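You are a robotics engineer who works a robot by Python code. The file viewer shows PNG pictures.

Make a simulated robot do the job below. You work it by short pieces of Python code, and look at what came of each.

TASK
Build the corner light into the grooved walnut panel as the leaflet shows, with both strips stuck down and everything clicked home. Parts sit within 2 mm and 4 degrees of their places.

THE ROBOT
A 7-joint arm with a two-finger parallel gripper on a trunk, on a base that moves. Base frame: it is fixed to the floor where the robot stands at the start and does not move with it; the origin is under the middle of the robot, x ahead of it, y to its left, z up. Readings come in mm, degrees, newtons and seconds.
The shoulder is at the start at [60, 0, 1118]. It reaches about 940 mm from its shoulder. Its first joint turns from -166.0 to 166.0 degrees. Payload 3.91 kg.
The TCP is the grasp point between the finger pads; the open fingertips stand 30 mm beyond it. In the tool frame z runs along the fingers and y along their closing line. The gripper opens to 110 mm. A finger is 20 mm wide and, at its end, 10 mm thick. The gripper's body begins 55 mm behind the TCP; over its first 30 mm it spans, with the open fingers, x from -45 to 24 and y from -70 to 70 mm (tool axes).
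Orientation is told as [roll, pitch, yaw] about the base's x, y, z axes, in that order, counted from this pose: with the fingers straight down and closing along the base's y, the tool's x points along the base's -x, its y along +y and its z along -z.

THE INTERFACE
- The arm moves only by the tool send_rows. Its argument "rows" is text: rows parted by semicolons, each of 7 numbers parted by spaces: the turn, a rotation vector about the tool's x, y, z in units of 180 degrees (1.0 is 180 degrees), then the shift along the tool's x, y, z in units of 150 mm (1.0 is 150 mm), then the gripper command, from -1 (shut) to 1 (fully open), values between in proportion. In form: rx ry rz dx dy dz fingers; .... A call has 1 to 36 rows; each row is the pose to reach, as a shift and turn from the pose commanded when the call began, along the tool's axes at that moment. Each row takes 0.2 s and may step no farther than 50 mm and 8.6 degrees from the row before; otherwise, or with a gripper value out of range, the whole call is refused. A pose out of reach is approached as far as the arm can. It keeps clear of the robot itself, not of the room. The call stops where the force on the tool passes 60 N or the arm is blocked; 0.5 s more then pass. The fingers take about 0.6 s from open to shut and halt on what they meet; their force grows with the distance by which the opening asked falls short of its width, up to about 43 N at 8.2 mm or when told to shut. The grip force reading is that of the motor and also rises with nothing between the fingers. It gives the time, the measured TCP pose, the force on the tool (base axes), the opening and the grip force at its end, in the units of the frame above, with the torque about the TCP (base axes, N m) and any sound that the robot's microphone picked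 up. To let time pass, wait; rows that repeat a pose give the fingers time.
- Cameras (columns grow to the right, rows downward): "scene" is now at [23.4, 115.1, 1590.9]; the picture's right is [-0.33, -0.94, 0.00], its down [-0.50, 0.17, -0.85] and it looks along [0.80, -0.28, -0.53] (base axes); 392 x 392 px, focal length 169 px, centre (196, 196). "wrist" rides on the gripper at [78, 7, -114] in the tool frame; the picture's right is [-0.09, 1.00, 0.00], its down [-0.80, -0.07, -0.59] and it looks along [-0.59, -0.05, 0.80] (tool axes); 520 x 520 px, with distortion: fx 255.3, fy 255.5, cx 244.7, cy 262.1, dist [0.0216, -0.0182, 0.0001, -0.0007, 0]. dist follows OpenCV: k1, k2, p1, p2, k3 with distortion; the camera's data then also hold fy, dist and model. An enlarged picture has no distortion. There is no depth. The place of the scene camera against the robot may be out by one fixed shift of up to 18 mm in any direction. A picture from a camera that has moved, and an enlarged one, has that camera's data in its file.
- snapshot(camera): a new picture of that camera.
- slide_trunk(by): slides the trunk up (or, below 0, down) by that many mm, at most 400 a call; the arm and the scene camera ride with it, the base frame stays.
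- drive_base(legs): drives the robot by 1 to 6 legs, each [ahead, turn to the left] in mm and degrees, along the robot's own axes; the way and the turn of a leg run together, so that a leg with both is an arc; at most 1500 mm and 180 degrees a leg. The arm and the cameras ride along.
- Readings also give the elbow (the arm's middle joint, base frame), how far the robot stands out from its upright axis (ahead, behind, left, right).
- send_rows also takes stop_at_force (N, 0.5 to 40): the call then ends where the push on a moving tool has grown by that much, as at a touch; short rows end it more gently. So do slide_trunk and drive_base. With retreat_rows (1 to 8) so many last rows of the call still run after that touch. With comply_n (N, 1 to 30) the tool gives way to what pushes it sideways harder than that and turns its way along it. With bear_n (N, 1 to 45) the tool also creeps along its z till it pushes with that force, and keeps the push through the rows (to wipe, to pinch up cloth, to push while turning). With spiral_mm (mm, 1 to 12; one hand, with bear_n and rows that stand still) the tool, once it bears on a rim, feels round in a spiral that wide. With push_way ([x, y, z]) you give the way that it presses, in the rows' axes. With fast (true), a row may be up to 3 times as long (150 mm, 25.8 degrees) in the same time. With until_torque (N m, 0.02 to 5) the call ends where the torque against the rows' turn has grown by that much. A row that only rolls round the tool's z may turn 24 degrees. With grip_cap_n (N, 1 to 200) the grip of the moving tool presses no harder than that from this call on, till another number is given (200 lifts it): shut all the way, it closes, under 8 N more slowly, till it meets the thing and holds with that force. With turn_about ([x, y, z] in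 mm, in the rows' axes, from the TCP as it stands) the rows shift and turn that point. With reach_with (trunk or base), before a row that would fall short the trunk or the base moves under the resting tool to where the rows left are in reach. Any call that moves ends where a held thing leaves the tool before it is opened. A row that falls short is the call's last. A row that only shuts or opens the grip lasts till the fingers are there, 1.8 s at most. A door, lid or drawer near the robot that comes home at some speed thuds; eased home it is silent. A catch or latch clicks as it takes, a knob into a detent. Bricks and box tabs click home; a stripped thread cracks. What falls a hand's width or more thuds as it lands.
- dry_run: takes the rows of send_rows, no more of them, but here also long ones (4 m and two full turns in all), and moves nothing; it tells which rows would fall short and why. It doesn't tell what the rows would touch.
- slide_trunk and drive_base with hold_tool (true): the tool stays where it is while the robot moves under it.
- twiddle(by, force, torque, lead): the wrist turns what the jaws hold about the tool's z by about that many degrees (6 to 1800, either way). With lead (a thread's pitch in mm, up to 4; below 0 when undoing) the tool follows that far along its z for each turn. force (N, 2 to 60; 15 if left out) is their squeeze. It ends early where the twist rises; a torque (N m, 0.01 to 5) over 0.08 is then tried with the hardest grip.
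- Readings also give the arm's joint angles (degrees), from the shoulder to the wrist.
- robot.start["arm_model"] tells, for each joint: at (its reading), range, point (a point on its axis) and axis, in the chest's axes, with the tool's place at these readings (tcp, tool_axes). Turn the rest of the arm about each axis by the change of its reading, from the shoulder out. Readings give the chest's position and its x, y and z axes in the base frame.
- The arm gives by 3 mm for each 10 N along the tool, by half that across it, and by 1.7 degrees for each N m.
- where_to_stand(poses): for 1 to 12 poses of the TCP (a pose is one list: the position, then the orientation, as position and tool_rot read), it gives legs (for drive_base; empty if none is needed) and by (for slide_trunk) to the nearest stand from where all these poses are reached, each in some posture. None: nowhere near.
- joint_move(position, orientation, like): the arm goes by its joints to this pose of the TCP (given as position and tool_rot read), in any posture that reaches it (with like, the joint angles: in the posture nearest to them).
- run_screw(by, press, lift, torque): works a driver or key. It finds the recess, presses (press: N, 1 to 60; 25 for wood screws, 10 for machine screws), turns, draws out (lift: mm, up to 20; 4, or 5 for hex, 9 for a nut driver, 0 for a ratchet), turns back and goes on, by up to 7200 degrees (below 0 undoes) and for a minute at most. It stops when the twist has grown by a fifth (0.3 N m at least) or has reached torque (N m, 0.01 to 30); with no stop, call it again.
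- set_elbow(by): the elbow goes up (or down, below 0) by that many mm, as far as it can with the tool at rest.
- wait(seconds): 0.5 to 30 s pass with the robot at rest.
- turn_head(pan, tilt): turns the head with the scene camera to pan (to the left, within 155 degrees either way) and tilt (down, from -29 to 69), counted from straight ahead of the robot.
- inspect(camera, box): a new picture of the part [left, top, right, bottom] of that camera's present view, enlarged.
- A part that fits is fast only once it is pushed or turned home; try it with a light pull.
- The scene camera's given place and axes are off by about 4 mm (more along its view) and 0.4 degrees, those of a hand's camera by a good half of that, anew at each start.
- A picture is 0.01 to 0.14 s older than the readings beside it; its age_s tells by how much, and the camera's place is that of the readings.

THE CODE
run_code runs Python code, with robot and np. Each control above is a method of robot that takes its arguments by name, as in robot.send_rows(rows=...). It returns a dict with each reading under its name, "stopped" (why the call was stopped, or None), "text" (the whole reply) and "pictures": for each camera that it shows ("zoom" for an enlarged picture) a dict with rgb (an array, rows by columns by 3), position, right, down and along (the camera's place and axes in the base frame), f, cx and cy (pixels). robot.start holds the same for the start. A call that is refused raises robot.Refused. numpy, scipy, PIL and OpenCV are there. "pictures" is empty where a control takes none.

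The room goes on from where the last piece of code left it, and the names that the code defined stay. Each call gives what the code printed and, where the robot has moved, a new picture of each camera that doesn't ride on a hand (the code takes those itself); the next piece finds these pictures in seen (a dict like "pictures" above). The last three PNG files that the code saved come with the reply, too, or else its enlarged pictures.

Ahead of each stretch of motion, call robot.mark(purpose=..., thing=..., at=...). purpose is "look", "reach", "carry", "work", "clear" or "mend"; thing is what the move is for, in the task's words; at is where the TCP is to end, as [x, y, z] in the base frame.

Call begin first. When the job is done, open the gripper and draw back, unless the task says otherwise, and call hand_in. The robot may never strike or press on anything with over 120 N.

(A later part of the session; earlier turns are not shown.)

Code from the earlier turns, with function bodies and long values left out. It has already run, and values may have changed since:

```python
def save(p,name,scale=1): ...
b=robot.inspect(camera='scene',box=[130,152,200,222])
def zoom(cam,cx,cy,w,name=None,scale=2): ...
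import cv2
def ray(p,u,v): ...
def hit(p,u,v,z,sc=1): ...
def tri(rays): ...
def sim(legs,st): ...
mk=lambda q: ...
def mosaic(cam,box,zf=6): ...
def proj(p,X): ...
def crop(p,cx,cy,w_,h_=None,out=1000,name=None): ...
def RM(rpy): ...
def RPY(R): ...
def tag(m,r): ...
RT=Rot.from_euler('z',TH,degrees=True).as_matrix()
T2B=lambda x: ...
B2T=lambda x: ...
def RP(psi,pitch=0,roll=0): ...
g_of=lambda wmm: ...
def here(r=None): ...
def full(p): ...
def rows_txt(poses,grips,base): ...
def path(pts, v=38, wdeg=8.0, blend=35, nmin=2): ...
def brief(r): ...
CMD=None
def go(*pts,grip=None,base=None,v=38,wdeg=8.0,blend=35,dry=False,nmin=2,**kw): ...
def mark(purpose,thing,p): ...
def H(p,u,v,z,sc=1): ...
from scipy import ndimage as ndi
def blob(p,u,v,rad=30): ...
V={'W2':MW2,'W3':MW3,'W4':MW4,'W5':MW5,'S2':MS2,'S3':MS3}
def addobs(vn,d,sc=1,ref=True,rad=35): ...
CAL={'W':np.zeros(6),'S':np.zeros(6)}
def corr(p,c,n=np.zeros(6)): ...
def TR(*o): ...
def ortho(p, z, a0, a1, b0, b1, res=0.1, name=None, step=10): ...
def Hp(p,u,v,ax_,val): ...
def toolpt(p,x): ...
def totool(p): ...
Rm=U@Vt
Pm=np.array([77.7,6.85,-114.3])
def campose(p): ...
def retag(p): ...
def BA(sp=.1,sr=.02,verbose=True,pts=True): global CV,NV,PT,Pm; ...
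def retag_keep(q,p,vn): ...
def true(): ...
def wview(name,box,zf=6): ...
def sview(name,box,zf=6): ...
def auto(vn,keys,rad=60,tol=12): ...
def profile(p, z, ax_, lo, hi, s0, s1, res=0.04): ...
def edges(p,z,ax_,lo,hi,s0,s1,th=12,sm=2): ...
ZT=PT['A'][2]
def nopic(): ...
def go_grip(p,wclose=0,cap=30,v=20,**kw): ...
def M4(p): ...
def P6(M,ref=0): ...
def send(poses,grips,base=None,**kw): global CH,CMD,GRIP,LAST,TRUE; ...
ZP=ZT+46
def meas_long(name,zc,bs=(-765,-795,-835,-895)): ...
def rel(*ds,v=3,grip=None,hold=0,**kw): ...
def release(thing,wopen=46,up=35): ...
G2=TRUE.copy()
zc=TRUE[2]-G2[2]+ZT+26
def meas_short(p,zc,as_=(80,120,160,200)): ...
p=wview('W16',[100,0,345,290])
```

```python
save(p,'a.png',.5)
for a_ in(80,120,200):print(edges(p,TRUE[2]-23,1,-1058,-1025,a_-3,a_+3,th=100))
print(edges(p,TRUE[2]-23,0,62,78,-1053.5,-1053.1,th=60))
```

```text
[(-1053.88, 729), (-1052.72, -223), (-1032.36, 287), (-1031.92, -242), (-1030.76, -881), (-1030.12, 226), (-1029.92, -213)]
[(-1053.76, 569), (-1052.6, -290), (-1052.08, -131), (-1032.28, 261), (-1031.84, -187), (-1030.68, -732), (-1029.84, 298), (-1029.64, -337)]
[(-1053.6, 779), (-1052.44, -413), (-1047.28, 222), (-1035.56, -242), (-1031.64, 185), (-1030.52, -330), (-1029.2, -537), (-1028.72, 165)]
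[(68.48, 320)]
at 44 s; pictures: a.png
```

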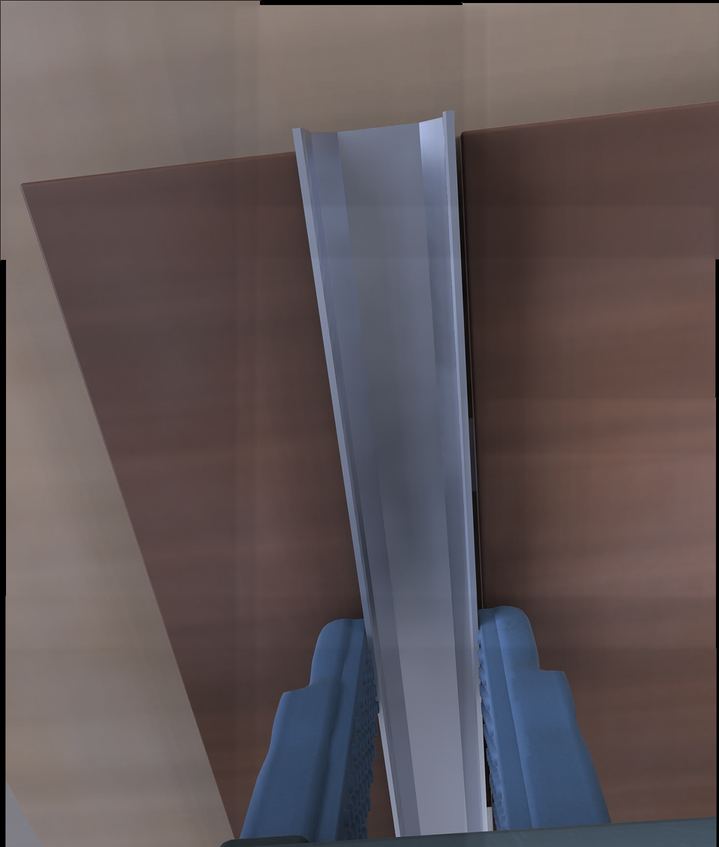

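```python
r=rel([0,.95,-.5,.2],[.6,.95,-4,.2],hold=2)
p=wview('W17',[100,0,345,290])
for a_ in(80,120,200):print(edges(p,TRUE[2]-23,1,-1058,-1025,a_-3,a_+3,th=200),edges(p,ZP,1,-1107,-1095,a_-3,a_+3,th=50))
c=edges(p,TRUE[2]-23,1,-1058,-1025,75,80,th=200)[0][0]+.6
print(edges(p,TRUE[2]-23,0,62,78,c-.2,c+.2,th=60),edges(p,ZP,0,62,78,-1065,-1085,th=40));nopic()
```

```text
t 45.0 TRUE [  159.33 -1041.07   919.34     0.46    -0.14     0.05] err [ 1.33 -0.52 -2.66 -0.21 -0.14  0.2 ] vsCH [ 2.01  0.66 -0.64 -0.17 -0.36  0.11] 
  F [1.61 1.62 0.  ] M [-0.07 -0.04 -0.03] w 22.3 gf 25.5 q [51.3, 42.5, -3.7, 98.5, 4.2, 39.1, -56.9] trunk 1117.4 ['mean force: [0.49, 1.36, 0.75]']
[(-1053.32, 661), (-1031.8, 242), (-1031.36, -209), (-1030.2, -866), (-1029.96, 346), (-1029.76, -274)] [(-1106.24, 177), (-1101.6, -219), (-1101.28, -234)]
[(-1053.04, 559), (-1051.88, -286), (-1031.56, 270), (-1031.08, -200), (-1029.96, -691), (-1029.76, 304), (-1029.56, -406)] [(-1101.4, -159), (-1101.08, -118)]
[(-1052.52, 797), (-1051.36, -440), (-1046.2, 222), (-1034.48, -245), (-1029.4, -710)] [(-1100.92, -265)]
[(70.32, 313)] [(70.88, -291)]
at 45 s; pictures: scene, n.png
```

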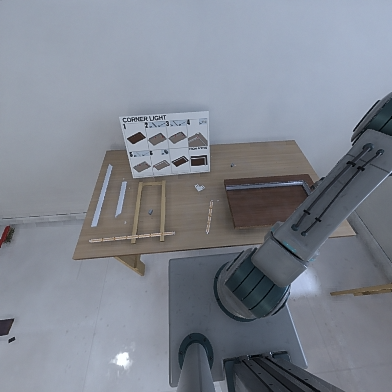

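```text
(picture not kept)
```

```python
mark('work','short channel',[159.7,-1041.1,917])
r=rel([.45,0,-1],[.45,0,-10],hold=2)
nopic()
```

```text
t 46.5 TRUE [  159.59 -1040.85   918.33     0.42    -0.25    -0.22] err [ 1.14 -0.3   6.33 -0.25 -0.25 -0.07] vsCH [ 1.86  0.87  8.35 -0.21 -0.47 -0.16] 
  F [ 2.03  5.66 21.2 ] M [-0.07 -0.   -0.05] w 22.3 gf 25.5 q [51.2, 42.9, -3.7, 98.4, 4.2, 38.6, -56.8] trunk 1119.3 ['mean force: [0.18, 4.59, 21.09]', 'heard: snap']
at 47 s; pictures: scene, n.png
```

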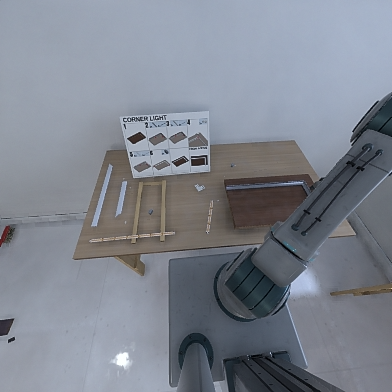

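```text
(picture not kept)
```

```python
r=rel([0,0,10.0],v=5,hold=2)
if r['contact_force'][2]<-2.5:
    release('short channel',40,75)
    p=wview('W18',[100,0,420,290]);save(p,'a.png',.6)
else: nopic()
```

```text
t 47.8 TRUE [  159.25 -1040.55   917.79     0.59    -0.24     0.02] err [ 0.8   0.   -4.21 -0.08 -0.24  0.17] vsCH [ 1.48  1.19 -2.19 -0.04 -0.46  0.08] 
  F [ 2.83  3.35 -0.2 ] M [-0.16 -0.08 -0.04] w 22.3 gf 25.3 q [51.3, 42.7, -3.7, 98.6, 4.2, 38.7, -56.9] trunk 1118.1 ['mean force: [1.86, 3.11, -0.09]']
at 48 s; pictures: scene, n.png
```

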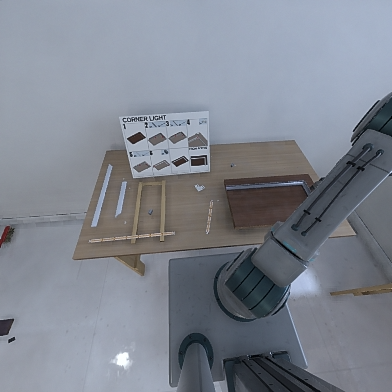

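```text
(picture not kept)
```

```python
r=rel([0,0.3,2.5],v=5,hold=2)
if r['contact_force'][2]<-2.5:
    release('short channel',40,75)
    p=wview('W18',[100,0,420,290]);save(p,'a.png',.6)
else: nopic()
```

```text
t 48.7 TRUE [  159.75 -1040.63   917.39     0.5     -0.04     0.28] err [ 1.3  -0.38 -7.11 -0.17 -0.04  0.43] vsCH [ 1.97  0.81 -5.09 -0.13 -0.27  0.34] 
  F [ 0.96  1.91 -3.6 ] M [-0.04 -0.03  0.02] w 22.2 gf 24.9 q [51.3, 42.8, -3.6, 98.3, 4.2, 39.2, -56.9] trunk 1118.2 ['mean force: [0.61, 2.64, -3.34]']
t 50.5 TRUE [  157.98 -1041.61   995.83     0.51    -0.14     0.13] err [-0.47 -1.36 -3.67 -0.16 -0.14  0.28] vsCH [-0.09 -0.05 -1.65 -0.12 -0.36  0.19] 
  F [-0.11  0.34  0.  ] M [-0.    0.03 -0.02] w 40.0 gf 0.0 q [51.0, 35.1, -4.2, 97.0, 3.4, 48.2, -56.4] trunk 1118.2 []
at 51 s; pictures: scene, a.png
```

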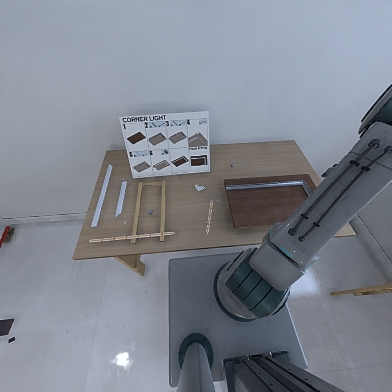

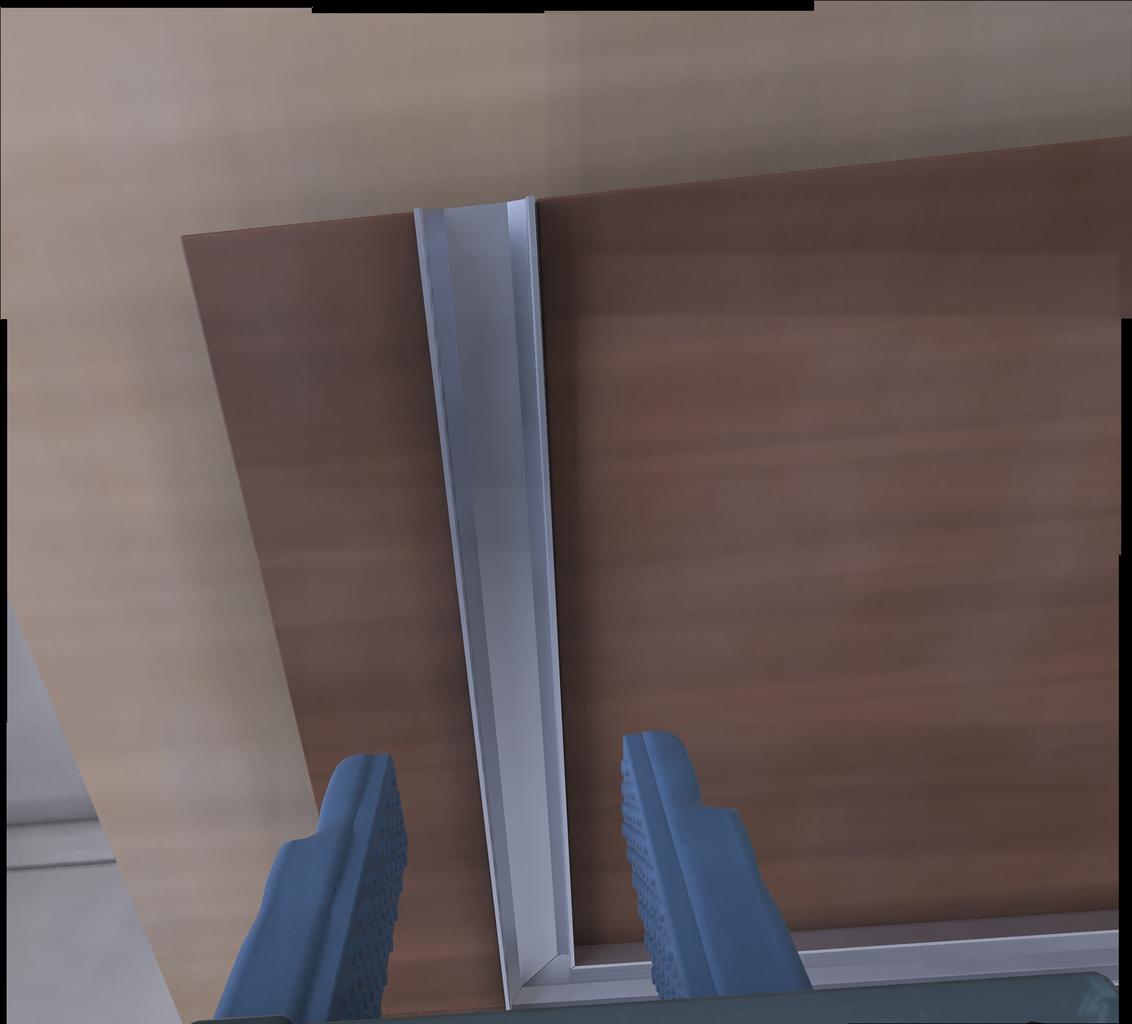

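```python
zc_=PT['c1'][2]
save(np.hstack([ortho(CV['W4'],zc_,290,345,-565,-505,.08,step=5),ortho(CV['W5'],851.08,50,105,-415,-385,.08,step=5)]),'a.png')
a1=crop(CV['W3'],1345/.6,648/.6,180,150,600)['rgb'];a2=crop(CV['W5'],1130/.6,820/.6,180,150,600)['rgb'];a3=crop(CV['W6'],912/.55,615/.55,240,200,600)['rgb'];a4=crop(CV['W14'],357/.7,635/.7,180,150,600)['rgb']
save(np.vstack([np.hstack([a1,a2]),np.hstack([a3,a4])]),'b.png')
ps=[zoom('scene',186,132,48) for i in range(8)]
im=np.mean([q['rgb'].astype(float) for q in ps],0);save(im,'c.png',3)
```

```text
at 51 s; pictures: a.png, b.png, c.png
```

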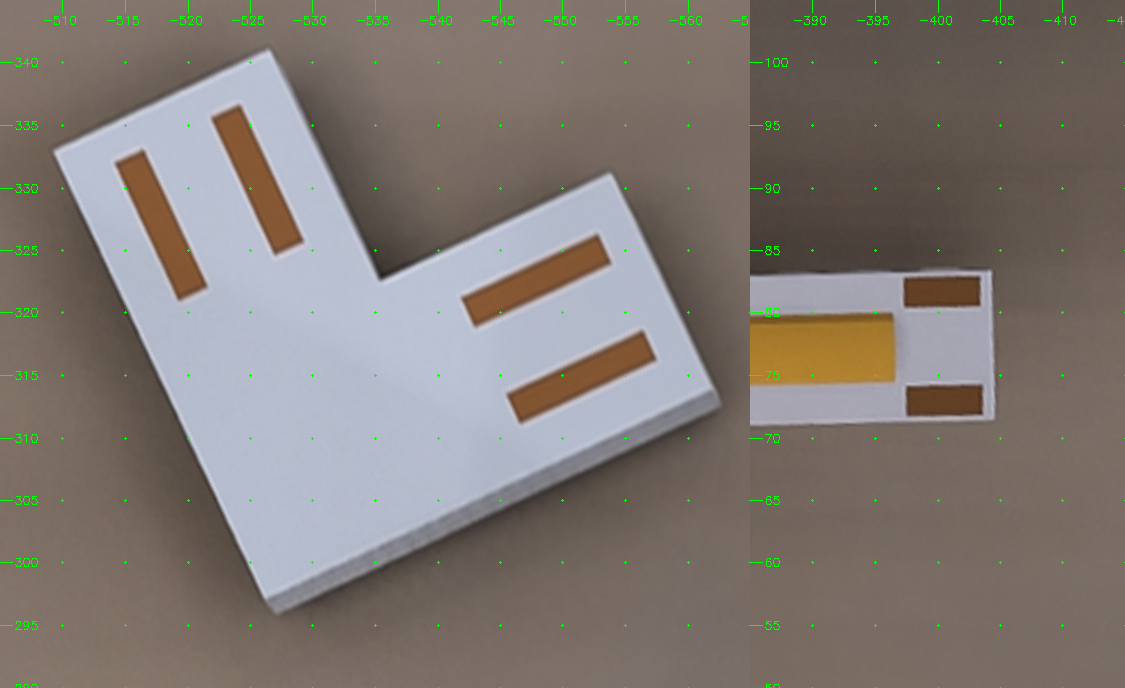

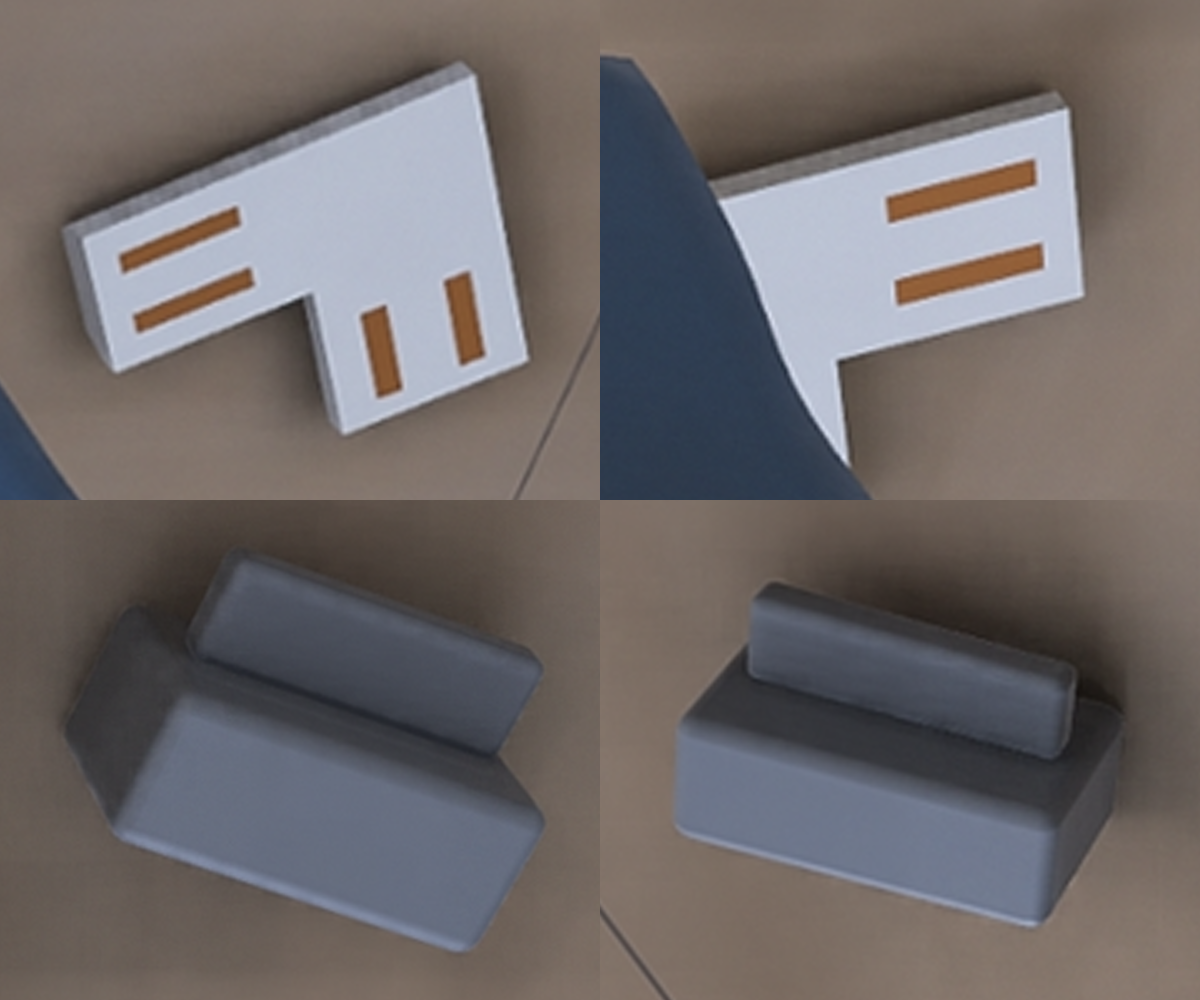

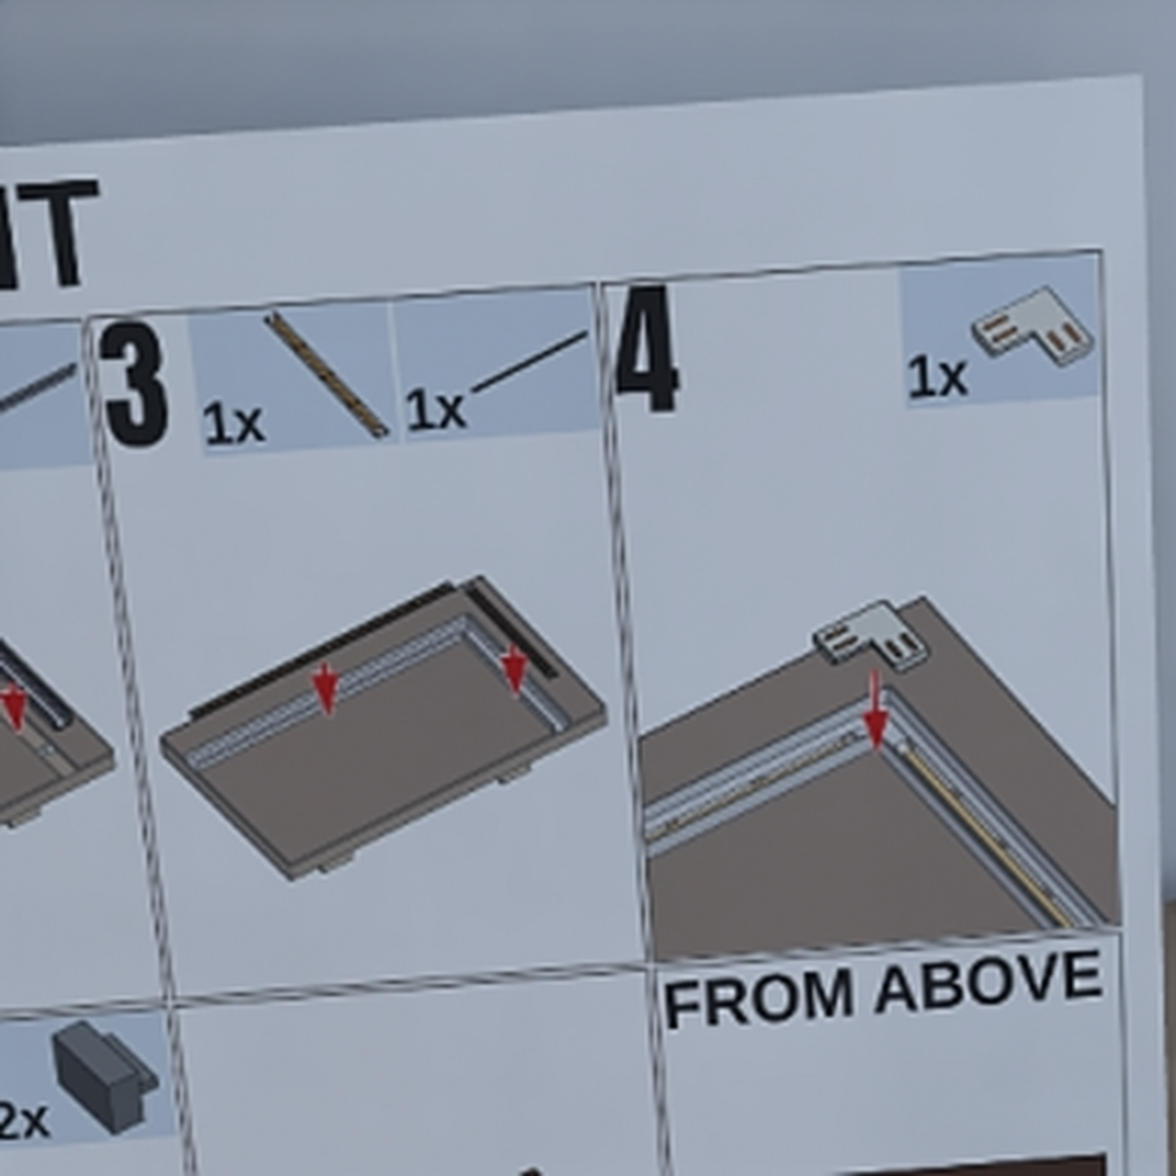

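```python
B0=corr(b['pictures']['zoom'],CAL['S'])
bl=H(CV['S3'],412,439,ZT+1);br=H(CV['S3'],875,400,ZT+1)
tl=TR((CV['S3'],326,71),(CV['S2'],278,50),(B0,33/2,225/2));tr_=TR((CV['S3'],865,37),(CV['S2'],791,18),(B0,614/2,80/2))
print(bl,br,tl,tr_)
ex_=(br-bl)/np.linalg.norm(br-bl);ey_=(tl[0]+tr_[0])/2-bl;ey_-=ex_*(ey_@ex_);LH=np.linalg.norm(ey_);ey_/=LH;en_=np.cross(ex_,ey_);print(ex_,ey_,en_,LH)
def onleaf(p,u,v):
    o,d=ray(p,u,v);o=B2T(o);d=d@RT;return o+d*((bl-o)@en_)/(d@en_)
st4=onleaf(CV['S3'],803,205);st3=onleaf(CV['S3'],680,190);print(st4,st3)
def simcam(p):
    M=M4(p);Rc=M[:3,:3]@Rm
    return dict(position=M[:3,3]+M[:3,:3]@Pm,right=Rc[:,0],down=Rc[:,1],along=Rc[:,2],f=255.3,cx=244.7,cy=262.1)
for p_ in([300,-560,1150,-60],[330,-560,1120,-70],[330,-580,1100,-80],[350,-560,1100,-70],[350,-520,1130,-60],[280,-560,1150,-80]):
    c=simcam(p_);print(p_,proj(c,T2B(np.array([st4,st3]))).round().tolist(),np.linalg.norm(B2T(c['position'])-st4).round())
nopic()
```

```text
[ 417.6  -183.07  838.92] [ 430.85 -604.97  838.92] (array([ 549.21, -183.37, 1110.97]), [1.05, 1.19, 2.05]) (array([ 562.77, -595.35, 1111.65]), [1.01, 0.88, 1.83])
[ 0.03 -1.    0.  ] [0.44 0.01 0.9 ] [-0.9  -0.03  0.44] 302.61614109443826
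[ 506.91 -542.97 1000.  ] [ 511.94 -441.79 1016.96]
[300, -560, 1150, -60] [[410.0, 231.0], [508.0, 155.0]] 361.0
[330, -560, 1120, -70] [[422.0, 208.0], [535.0, 92.0]] 312.0
[330, -580, 1100, -80] [[467.0, 160.0], [617.0, -32.0]] 285.0
[350, -560, 1100, -70] [[416.0, 213.0], [539.0, 84.0]] 284.0
[350, -520, 1130, -60] [[360.0, 251.0], [446.0, 179.0]] 323.0
[280, -560, 1150, -80] [[468.0, 172.0], [574.0, 40.0]] 358.0
at 51 s; pictures: n.png
```

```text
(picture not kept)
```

```python
mark('look','leaflet',[295,-545,1115])
r=go([295,-545,1115,-57],grip=34,base=CMD)
p=wview('W19',[290,90,520,290]);save(p,'a.png',.9)
p2=wview('W19b',[170,30,340,200])
```

```text
t 54.2 TRUE [ 296.8  -546.77 1113.82  -57.25    0.18    0.02] err [ 1.8  -1.77 -1.18 -0.25  0.18  0.02] vsCH [ 1.38 -0.2   0.64 -0.21 -0.01  0.16] 
  F [ 0.03 -0.63 -0.6 ] M [-0.02  0.02 -0.02] w 33.9 gf 0.1 q [-10.4, 17.0, -3.7, 104.8, 1.5, 58.2, 64.2] trunk 1118.2 []
at 54 s; pictures: scene, a.png
```

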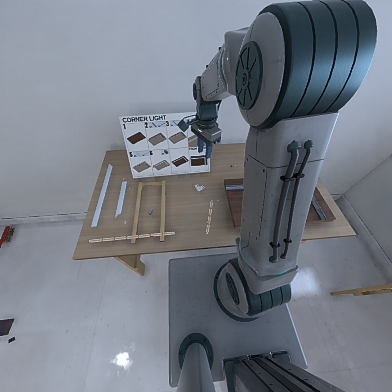

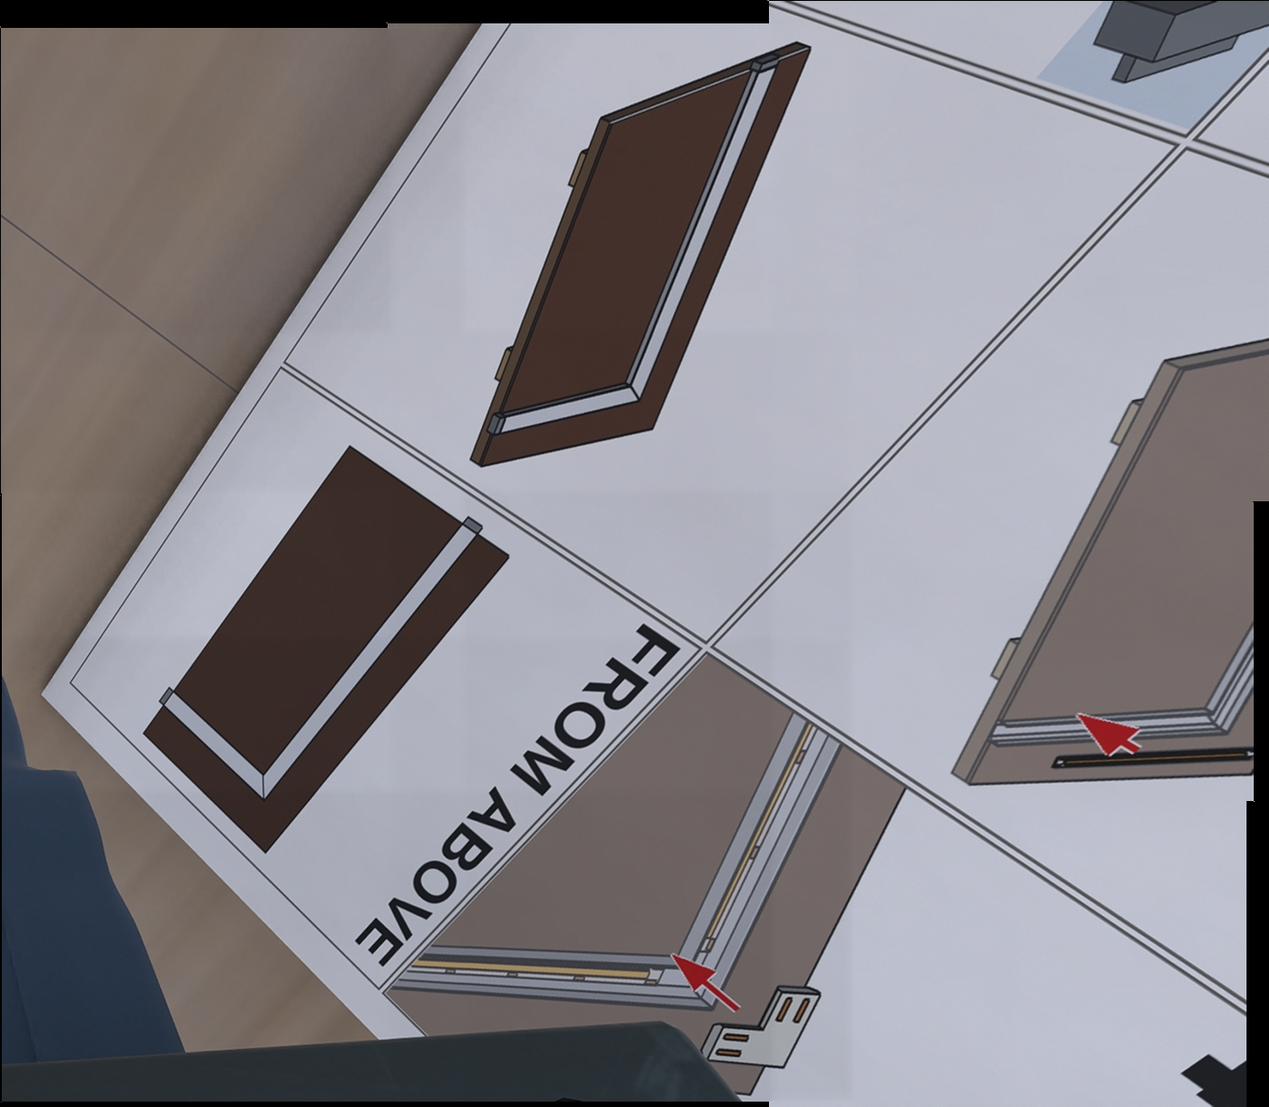

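```python
def leafortho(p,c,wd,ht,res):
    xs=np.arange(-wd/2,wd/2,res);ys=np.arange(ht/2,-ht/2,-res);Xg,Yg=np.meshgrid(xs,ys)
    X=c+Xg[...,None]*ex_+Yg[...,None]*ey_;uv=proj(p,T2B(X)).astype(np.float32)
    return cv2.remap(p['rgb'],uv[...,0],uv[...,1],cv2.INTER_CUBIC)
c4=onleaf(CV['W19'],675/.9,955/.9)
LI=leafortho(CV['W19'],c4,112,84,.075);save(LI,'a.png')
LJ=leafortho(CV['W19'],c4,45,30,.03);save(LJ,'b.png')
```

```text
at 54 s; pictures: a.png, b.png
```

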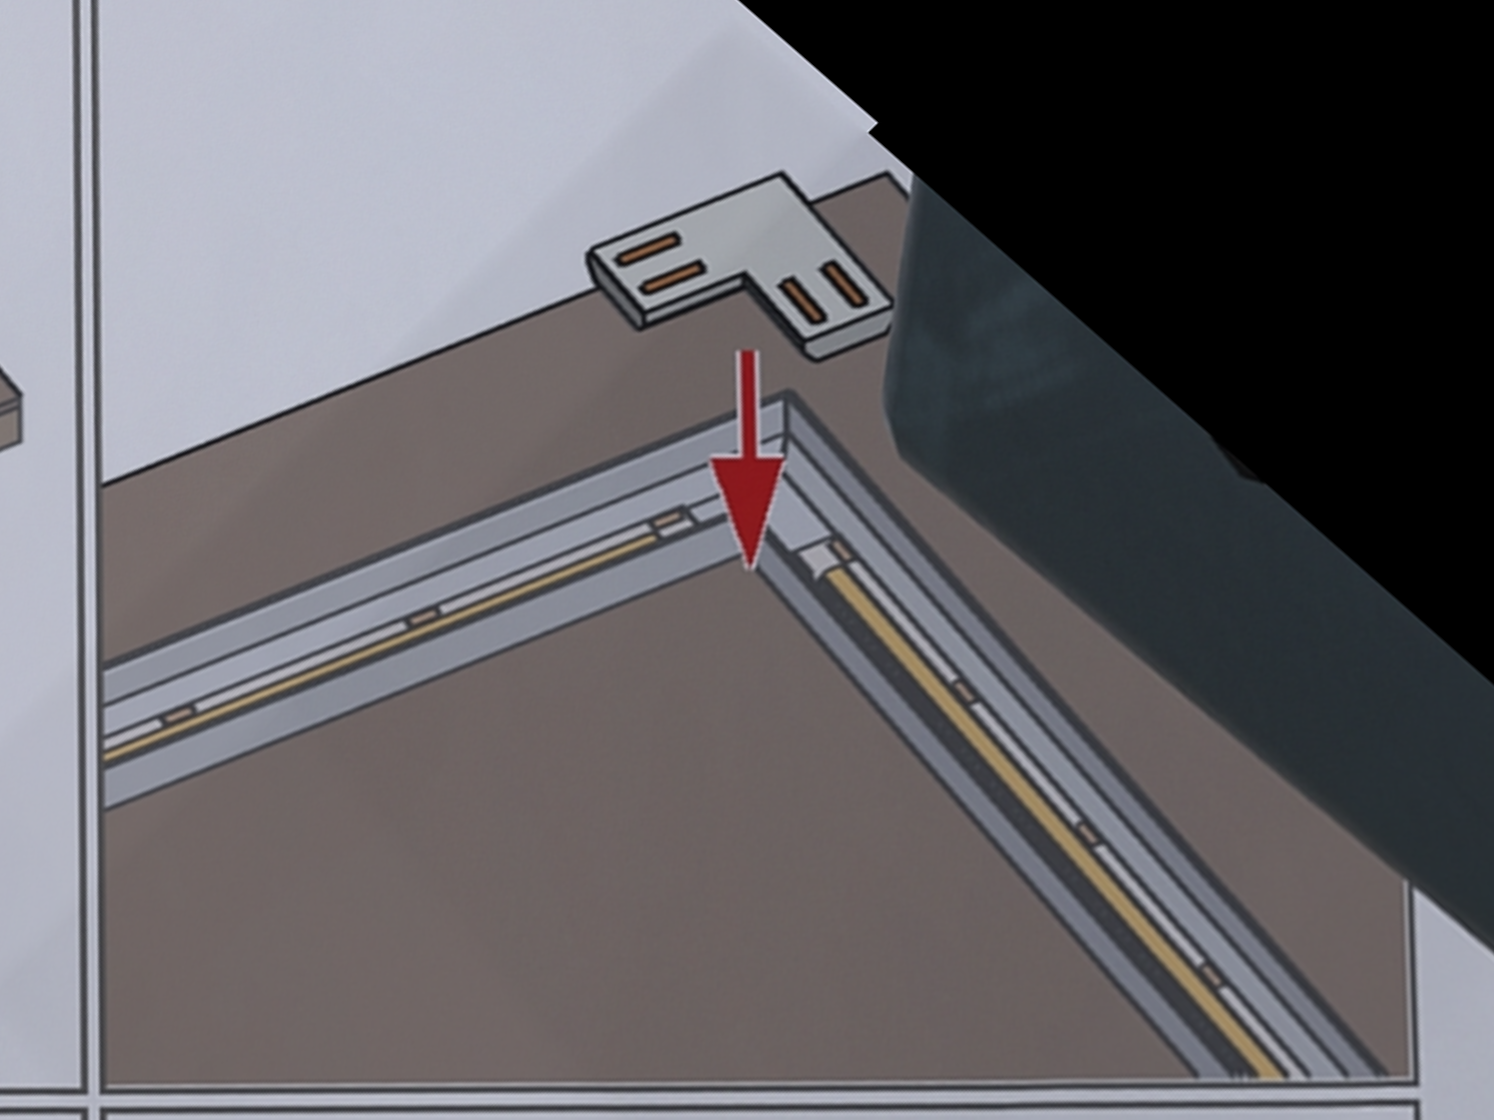

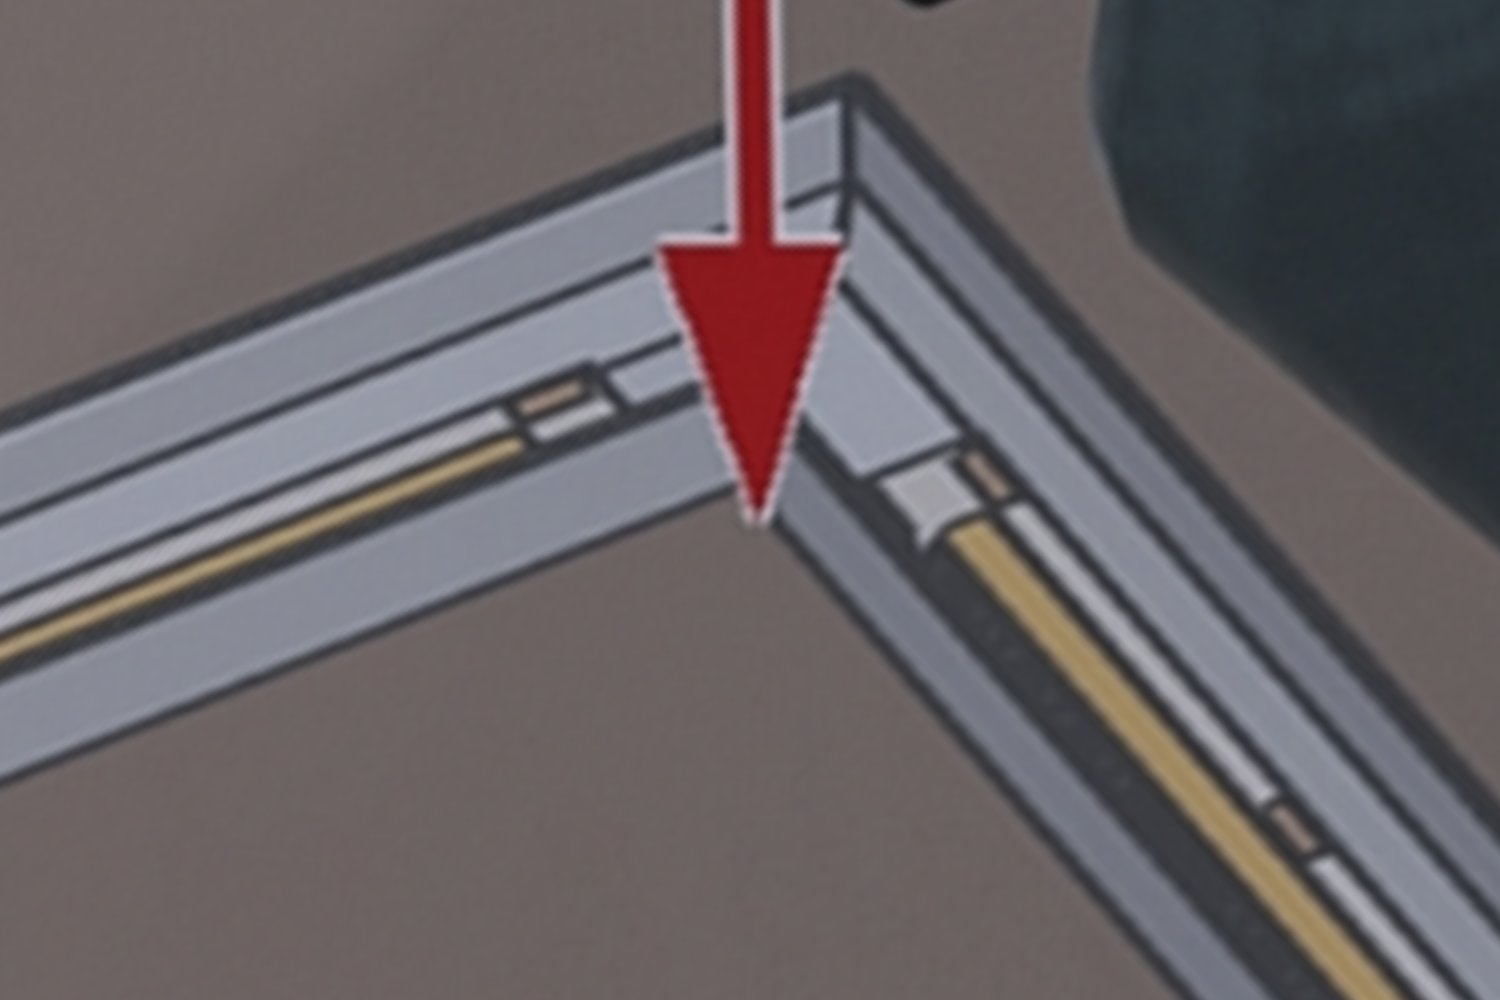

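```python
mark('reach','long strip',[74.3,-254,878.5])
r=go([95,-280,950,-87],[74.3,-254,897,-88.8],base=TRUE,blend=50)
p=wview('W20',[120,0,520,290]);save(p,'a.png',.5)
def padoff(vn,keys,rad=70):
    for k in keys:
        uv=proj(CV[vn],T2B(PT[k]));h_,w_=V[vn]['rgb'].shape[:2]
        if not(20<uv[0]<w_-20 and 20<uv[1]<h_-20):continue
        im=V[vn]['rgb'].astype(float);u0,v0=int(uv[0]),int(uv[1]);sub=im[max(v0-rad*2,0):v0+rad*2,max(u0-rad*2,0):u0+rad*2]
        R_,G_,B_=cv2.GaussianBlur(sub,(0,0),1).transpose(2,0,1);m=(R_/(G_+1)>1.33)&(R_/(B_+1)>1.6)&((G_-B_)/(R_-B_+1)<.5)
        m=ndi.binary_opening(m,iterations=3);lab,n=ndi.label(m)
        if not n:continue
        cs=np.array(ndi.center_of_mass(m,lab,range(1,n+1)))[:,::-1]+[max(u0-rad*2,0),max(v0-rad*2,0)]
        c=cs[np.linalg.norm(cs-uv,axis=1).argmin()];x,n=blob(V[vn],*c,rad);print(k,H(CV[vn],*x,PT[k][2])-PT[k],n,end=' | ')
    print()
padoff('W20',['l2n','l2f','l3f','l4n','l4f'])
```

```text
t 57.4 TRUE [  75.08 -253.13  894.6   -88.7     0.02    0.28] err [ 0.78  0.87 -2.4   0.1   0.02  0.28] vsCH [ 3.75  1.77 -1.91 -0.11  0.1   0.42] 
  F [ 0.54  0.78 -0.9 ] M [0.   0.   0.02] w 33.9 gf 0.1 q [-57.9, 35.9, -2.3, 120.0, 2.9, 23.9, 143.0] trunk 1118.2 []
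l2n [ 0.07 -0.88  0.  ] 620 | l2f [ 0.14 -0.88  0.  ] 606 | l3f [ 0.09 -0.54  0.  ] 982 | l4n [-0.04 -0.18  0.  ] 1657 | l4f [ 0.05 -0.18  0.  ] 1673 |
at 57 s; pictures: scene, a.png
```

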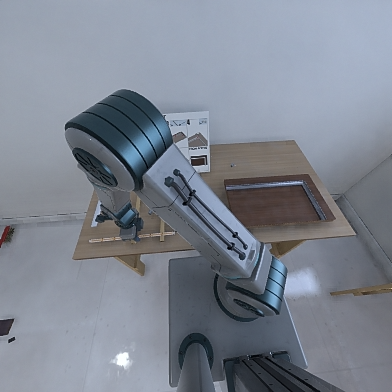

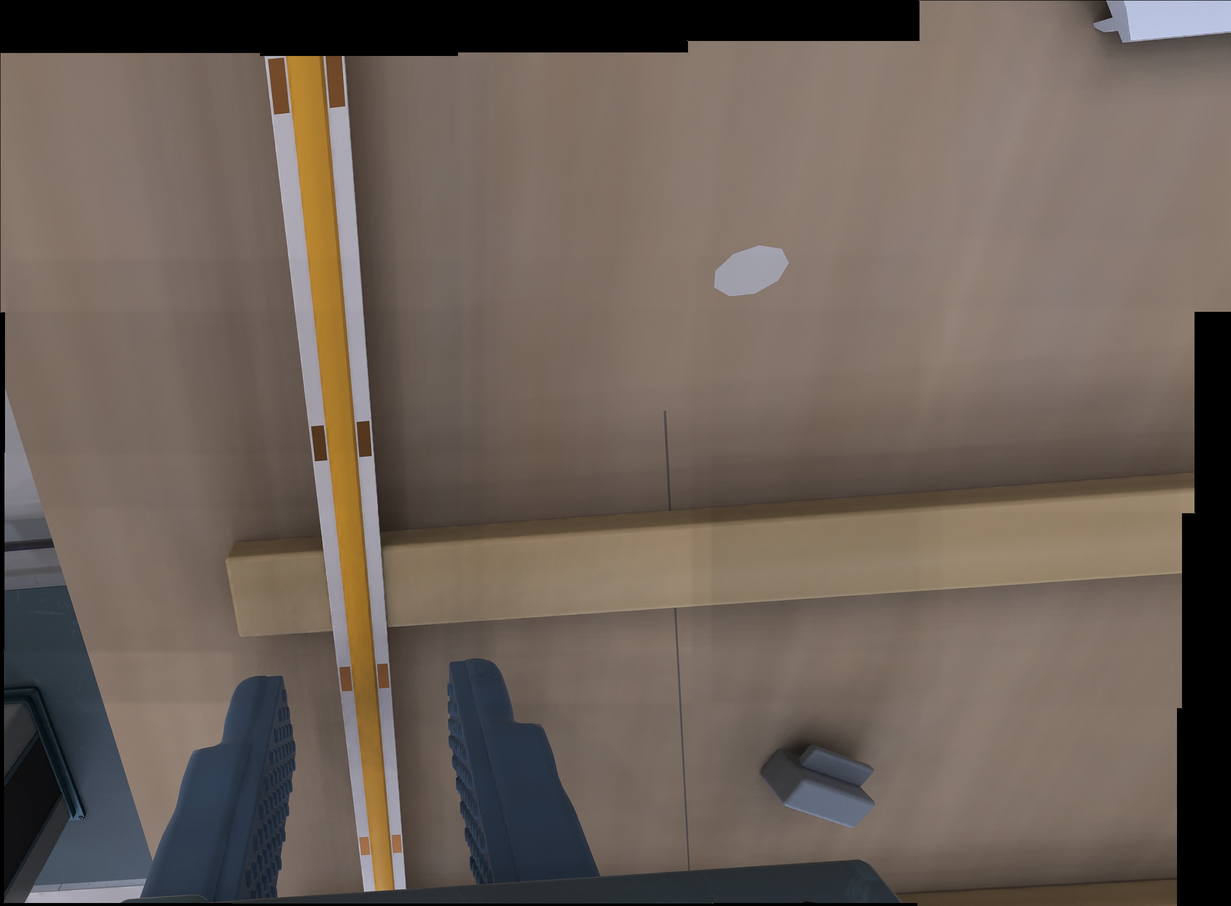

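```python
r=go_grip([74.3,-255.5,878.6,-88.8,0,.1],cap=14,v=10);G3=TRUE.copy()
p=wview('W21',[170,0,340,290]);save(p,'a.png',.5)
padoff('W21',['l2n','l2f','l3f','l4n','l4f'])
```

```text
t 60.3 TRUE [  72.4  -256.7   879.81  -88.67   -0.02   -0.23] err [-1.9  -1.2   1.21  0.13 -0.02 -0.33] vsCH [ 1.96  0.6  -0.71  0.02  0.08  0.09] 
  F [-0.01 -0.41  0.4 ] M [-0.01  0.01  0.01] w 11.3 gf 19.0 q [-57.2, 37.7, -1.7, 120.4, 3.4, 22.1, 142.2] trunk 1118.2 []
l2n [-2.19 -1.28  0.  ] 705 | l2f [-2.3  -1.27  0.  ] 591 | l3f [-2.06 -0.94  0.  ] 1145 | l4n [-2.13 -0.59  0.  ] 2087 | l4f [-2.05 -0.62  0.  ] 2124 |
at 60 s; pictures: scene, a.png
```

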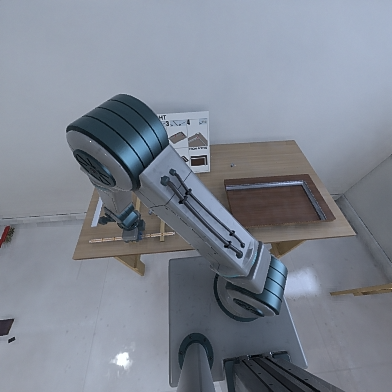

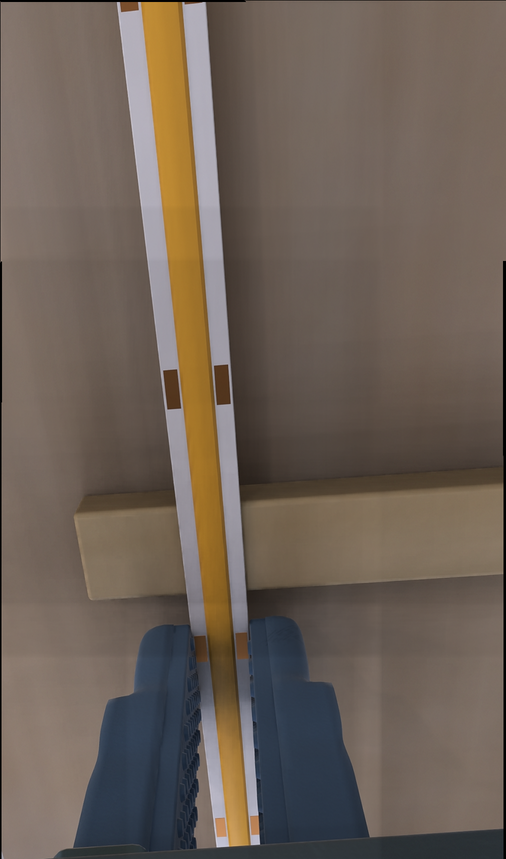

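```python
mark('carry','long strip',[269.7,-878.3,925])
r=go([73,-257,955,-88.8],[215,-560,965,-89.3],[269.7,-830,960,-89.74],[269.7,-878.3,932,-89.74],base=TRUE,blend=55,v=34)
p=wview('W22',[170,0,370,290]);save(p,'a.png',.5)
pa=sview('S22',[205,160,270,225]);save(crop(pa,190,170,220,110,1000),'b.png')
```

```text
t 65.4 TRUE [ 268.16 -878.61  930.87  -90.03   -0.01    0.07] err [-1.54 -0.31 -1.13 -0.29 -0.01  0.07] vsCH [ 0.52  0.28 -2.43 -0.28  0.07  0.15] 
  F [-0.47  0.55 -0.5 ] M [-0.01  0.02  0.02] w 11.3 gf 18.2 q [27.3, 38.4, -6.6, 104.7, 7.0, 37.1, 52.9] trunk 1117.8 []
at 65 s; pictures: scene, a.png, b.png
```

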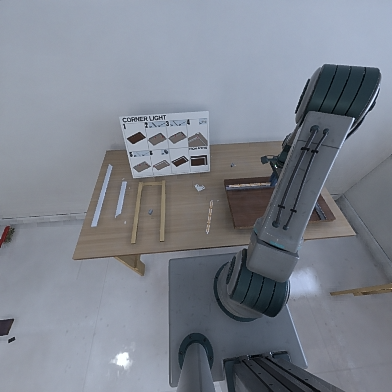

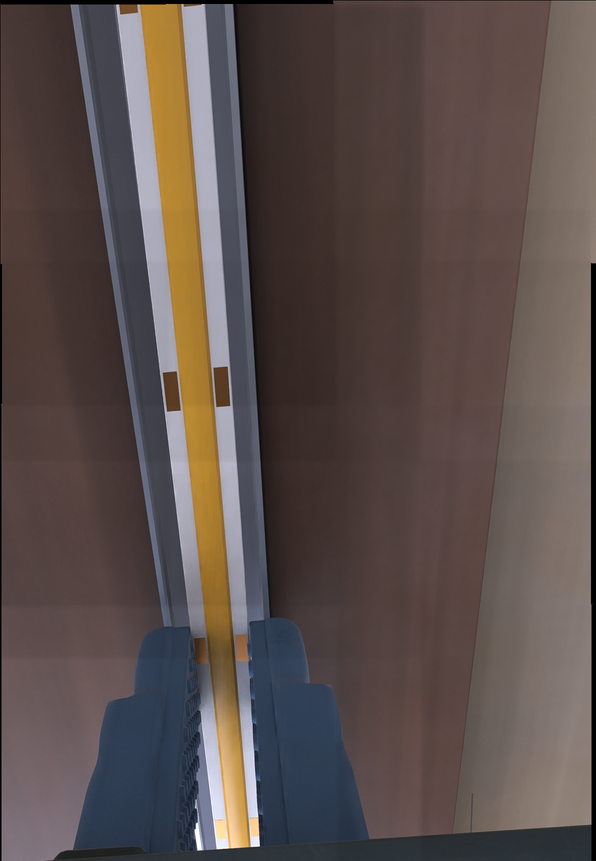

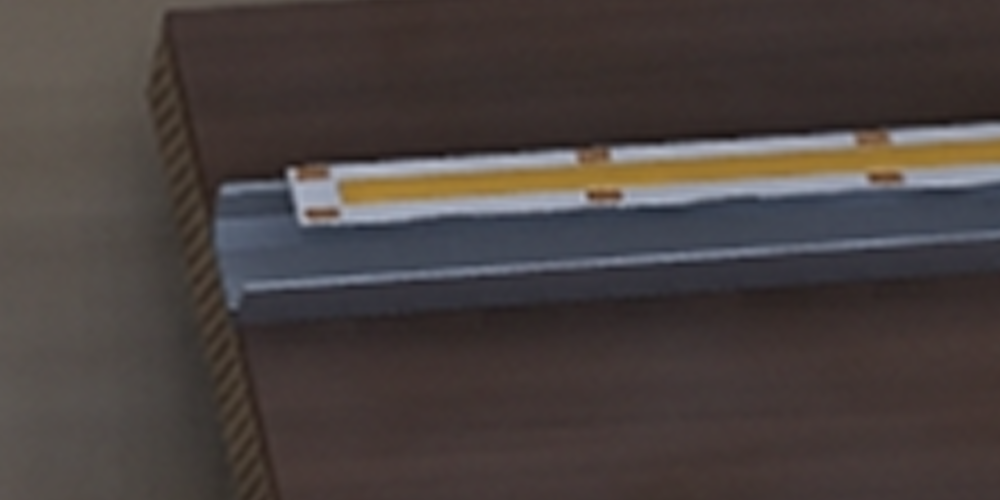

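```python
ZC=ZT+56.1
def findpads(p,z,a0,a1,b0,b1,res=.1):
    aa=np.arange(a1,a0,-res);bb=np.arange(b1,b0,-res);Bg,Ag=np.meshgrid(bb,aa)
    uv=proj(p,T2B(np.stack([Ag,Bg,np.full_like(Ag,z)],-1))).astype(np.float32)
    im=cv2.GaussianBlur(cv2.remap(p['rgb'],uv[...,0],uv[...,1],cv2.INTER_CUBIC).astype(float),(0,0),1)
    R_,G_,B_=im.transpose(2,0,1);m=(R_/(G_+1)>1.22)&(R_/(B_+1)>1.5)&((G_-B_)/(R_-B_+1)<.52)&(R_>70)
    m=ndi.binary_opening(m,iterations=5);lab,n=ndi.label(m);out=[]
    for i in range(1,n+1):
        k=lab==i;ar=k.sum()*res*res
        if 5<ar<45: out.append((round(float(Ag[k].mean()),2),round(float(Bg[k].mean()),2),round(float(ar))))
    return sorted(out,key=lambda x:(round(x[1]/20),x[0]))
def meas_lstrip(wn,sn,zs):
    p=CV[wn]
    for b_ in(-790,-830,-865): 
        print(b_,edges(p,ZC,0,254,262,b_-3,b_+3,th=100),edges(p,ZC,0,277,286,b_-3,b_+3,th=100),edges(p,ZP+.2,0,322,335,b_-3,b_+3,th=100))
    print(findpads(p,zs,255,285,-940,-770));print(findpads(CV[sn],zs,255,285,-790,-660))
meas_lstrip('W22','S22',TRUE[2]-28.2);nopic()
```

```text
-790 [(255.24, 620), (256.4, -359), (261.64, 842)] [(277.24, 234), (278.48, -700)] [(327.12, 213)]
-830 [(255.48, 498), (256.64, -243), (261.56, 955)] [(277.48, 100), (278.72, -601)] [(327.32, 196)]
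-865 [(255.68, 398), (256.84, -155), (257.36, -199), (258.08, 126), (261.44, 542)] [(277.68, -126), (278.96, -473)] [(327.56, 180)]
[(264.13, -874.34, 9), (272.47, -873.97, 13), (263.92, -824.23, 13), (272.6, -824.2, 13)]
[(266.27, -773.55, 8), (274.5, -773.69, 10), (266.34, -723.94, 8), (274.63, -724.09, 9), (275.33, -673.89, 6)]
at 65 s; pictures: n.png
```

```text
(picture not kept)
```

```python
r=rel([-.85,-.1,-5.3,.29],v=6,hold=1)
p=wview('W23',[170,0,370,290]);pa=sview('S23',[205,160,270,225])
meas_lstrip('W23','S23',TRUE[2]-28.2);nopic()
```

```text
t 66.2 TRUE [ 268.82 -878.21  926.56  -89.49   -0.      0.07] err [-0.03  0.19 -0.14 -0.04 -0.    0.07] vsCH [ 2.04  0.78 -1.44 -0.02  0.08  0.15] 
  F [0.11 0.38 0.3 ] M [-0.01  0.   -0.03] w 11.3 gf 18.6 q [27.5, 38.7, -6.5, 105.2, 6.9, 36.4, 52.3] trunk 1117.8 []
-790 [(258.16, 621), (259.32, -395), (261.8, 1047)] [(279.68, 122), (280.16, 260), (281.32, -909)] [(329.96, 240), (334.72, -146)]
-830 [(258.44, 499), (259.6, -240)] [(279.96, 196), (281.56, -747)] [(330.16, 220)]
-865 [(258.64, 211), (260.32, -130)] [(281.8, -467)] [(330.44, 193)]
[(273.3, -923.28, 11), (264.84, -874.2, 7), (273.08, -873.49, 13), (264.05, -823.82, 12), (272.75, -823.75, 13)]
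[(263.33, -773.48, 7), (271.39, -773.5, 8), (263.0, -723.8, 9), (271.06, -723.66, 9)]
at 66 s; pictures: scene, n.png
```

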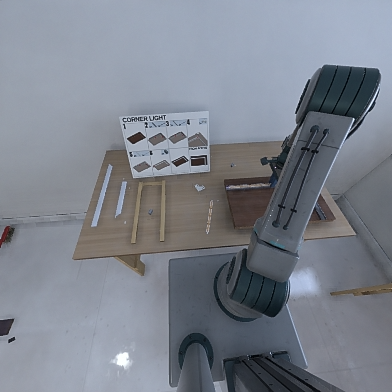

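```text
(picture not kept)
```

```python
r=rel([1.4,-.3,-1.6,0],v=6,hold=1)
p=wview('W24',[170,0,370,290]);pa=sview('S24',[205,160,270,225])
meas_lstrip('W24','S24',TRUE[2]-28.2);nopic()
```

```text
t 66.9 TRUE [ 268.54 -878.73  925.    -89.52   -0.04    0.07] err [-1.71 -0.03 -0.1  -0.07 -0.04  0.07] vsCH [ 0.36  0.56 -1.4  -0.06  0.05  0.15] 
  F [-0.37  0.52  1.9 ] M [0.01 0.01 0.  ] w 11.3 gf 18.8 q [27.6, 38.9, -6.5, 104.9, 6.9, 36.5, 52.2] trunk 1117.9 []
-790 [(257.0, 640), (258.12, -361), (261.68, 1043)] [(278.4, 133), (278.84, 284), (280.0, -899)] [(328.4, 218), (333.4, -138)]
-830 [(257.24, 508), (258.36, -233), (261.88, 285)] [(278.64, 152), (279.08, 146), (280.24, -716)] [(328.6, 227)]
-865 [(257.44, 232), (259.08, -115)] [(278.6, -105), (278.84, 147), (280.44, -468)] [(328.84, 184)]
[(264.46, -874.49, 9), (272.8, -874.06, 13), (263.8, -824.35, 13), (272.5, -824.3, 13)]
[(264.87, -775.15, 8), (273.02, -775.19, 8), (264.46, -725.44, 7), (272.42, -725.13, 8)]
at 67 s; pictures: scene, n.png
```

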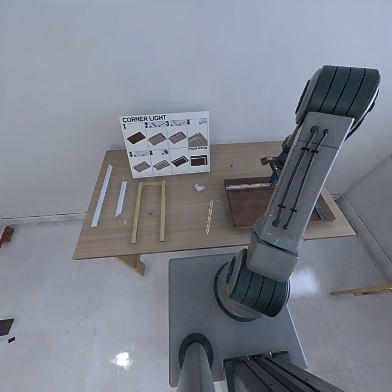

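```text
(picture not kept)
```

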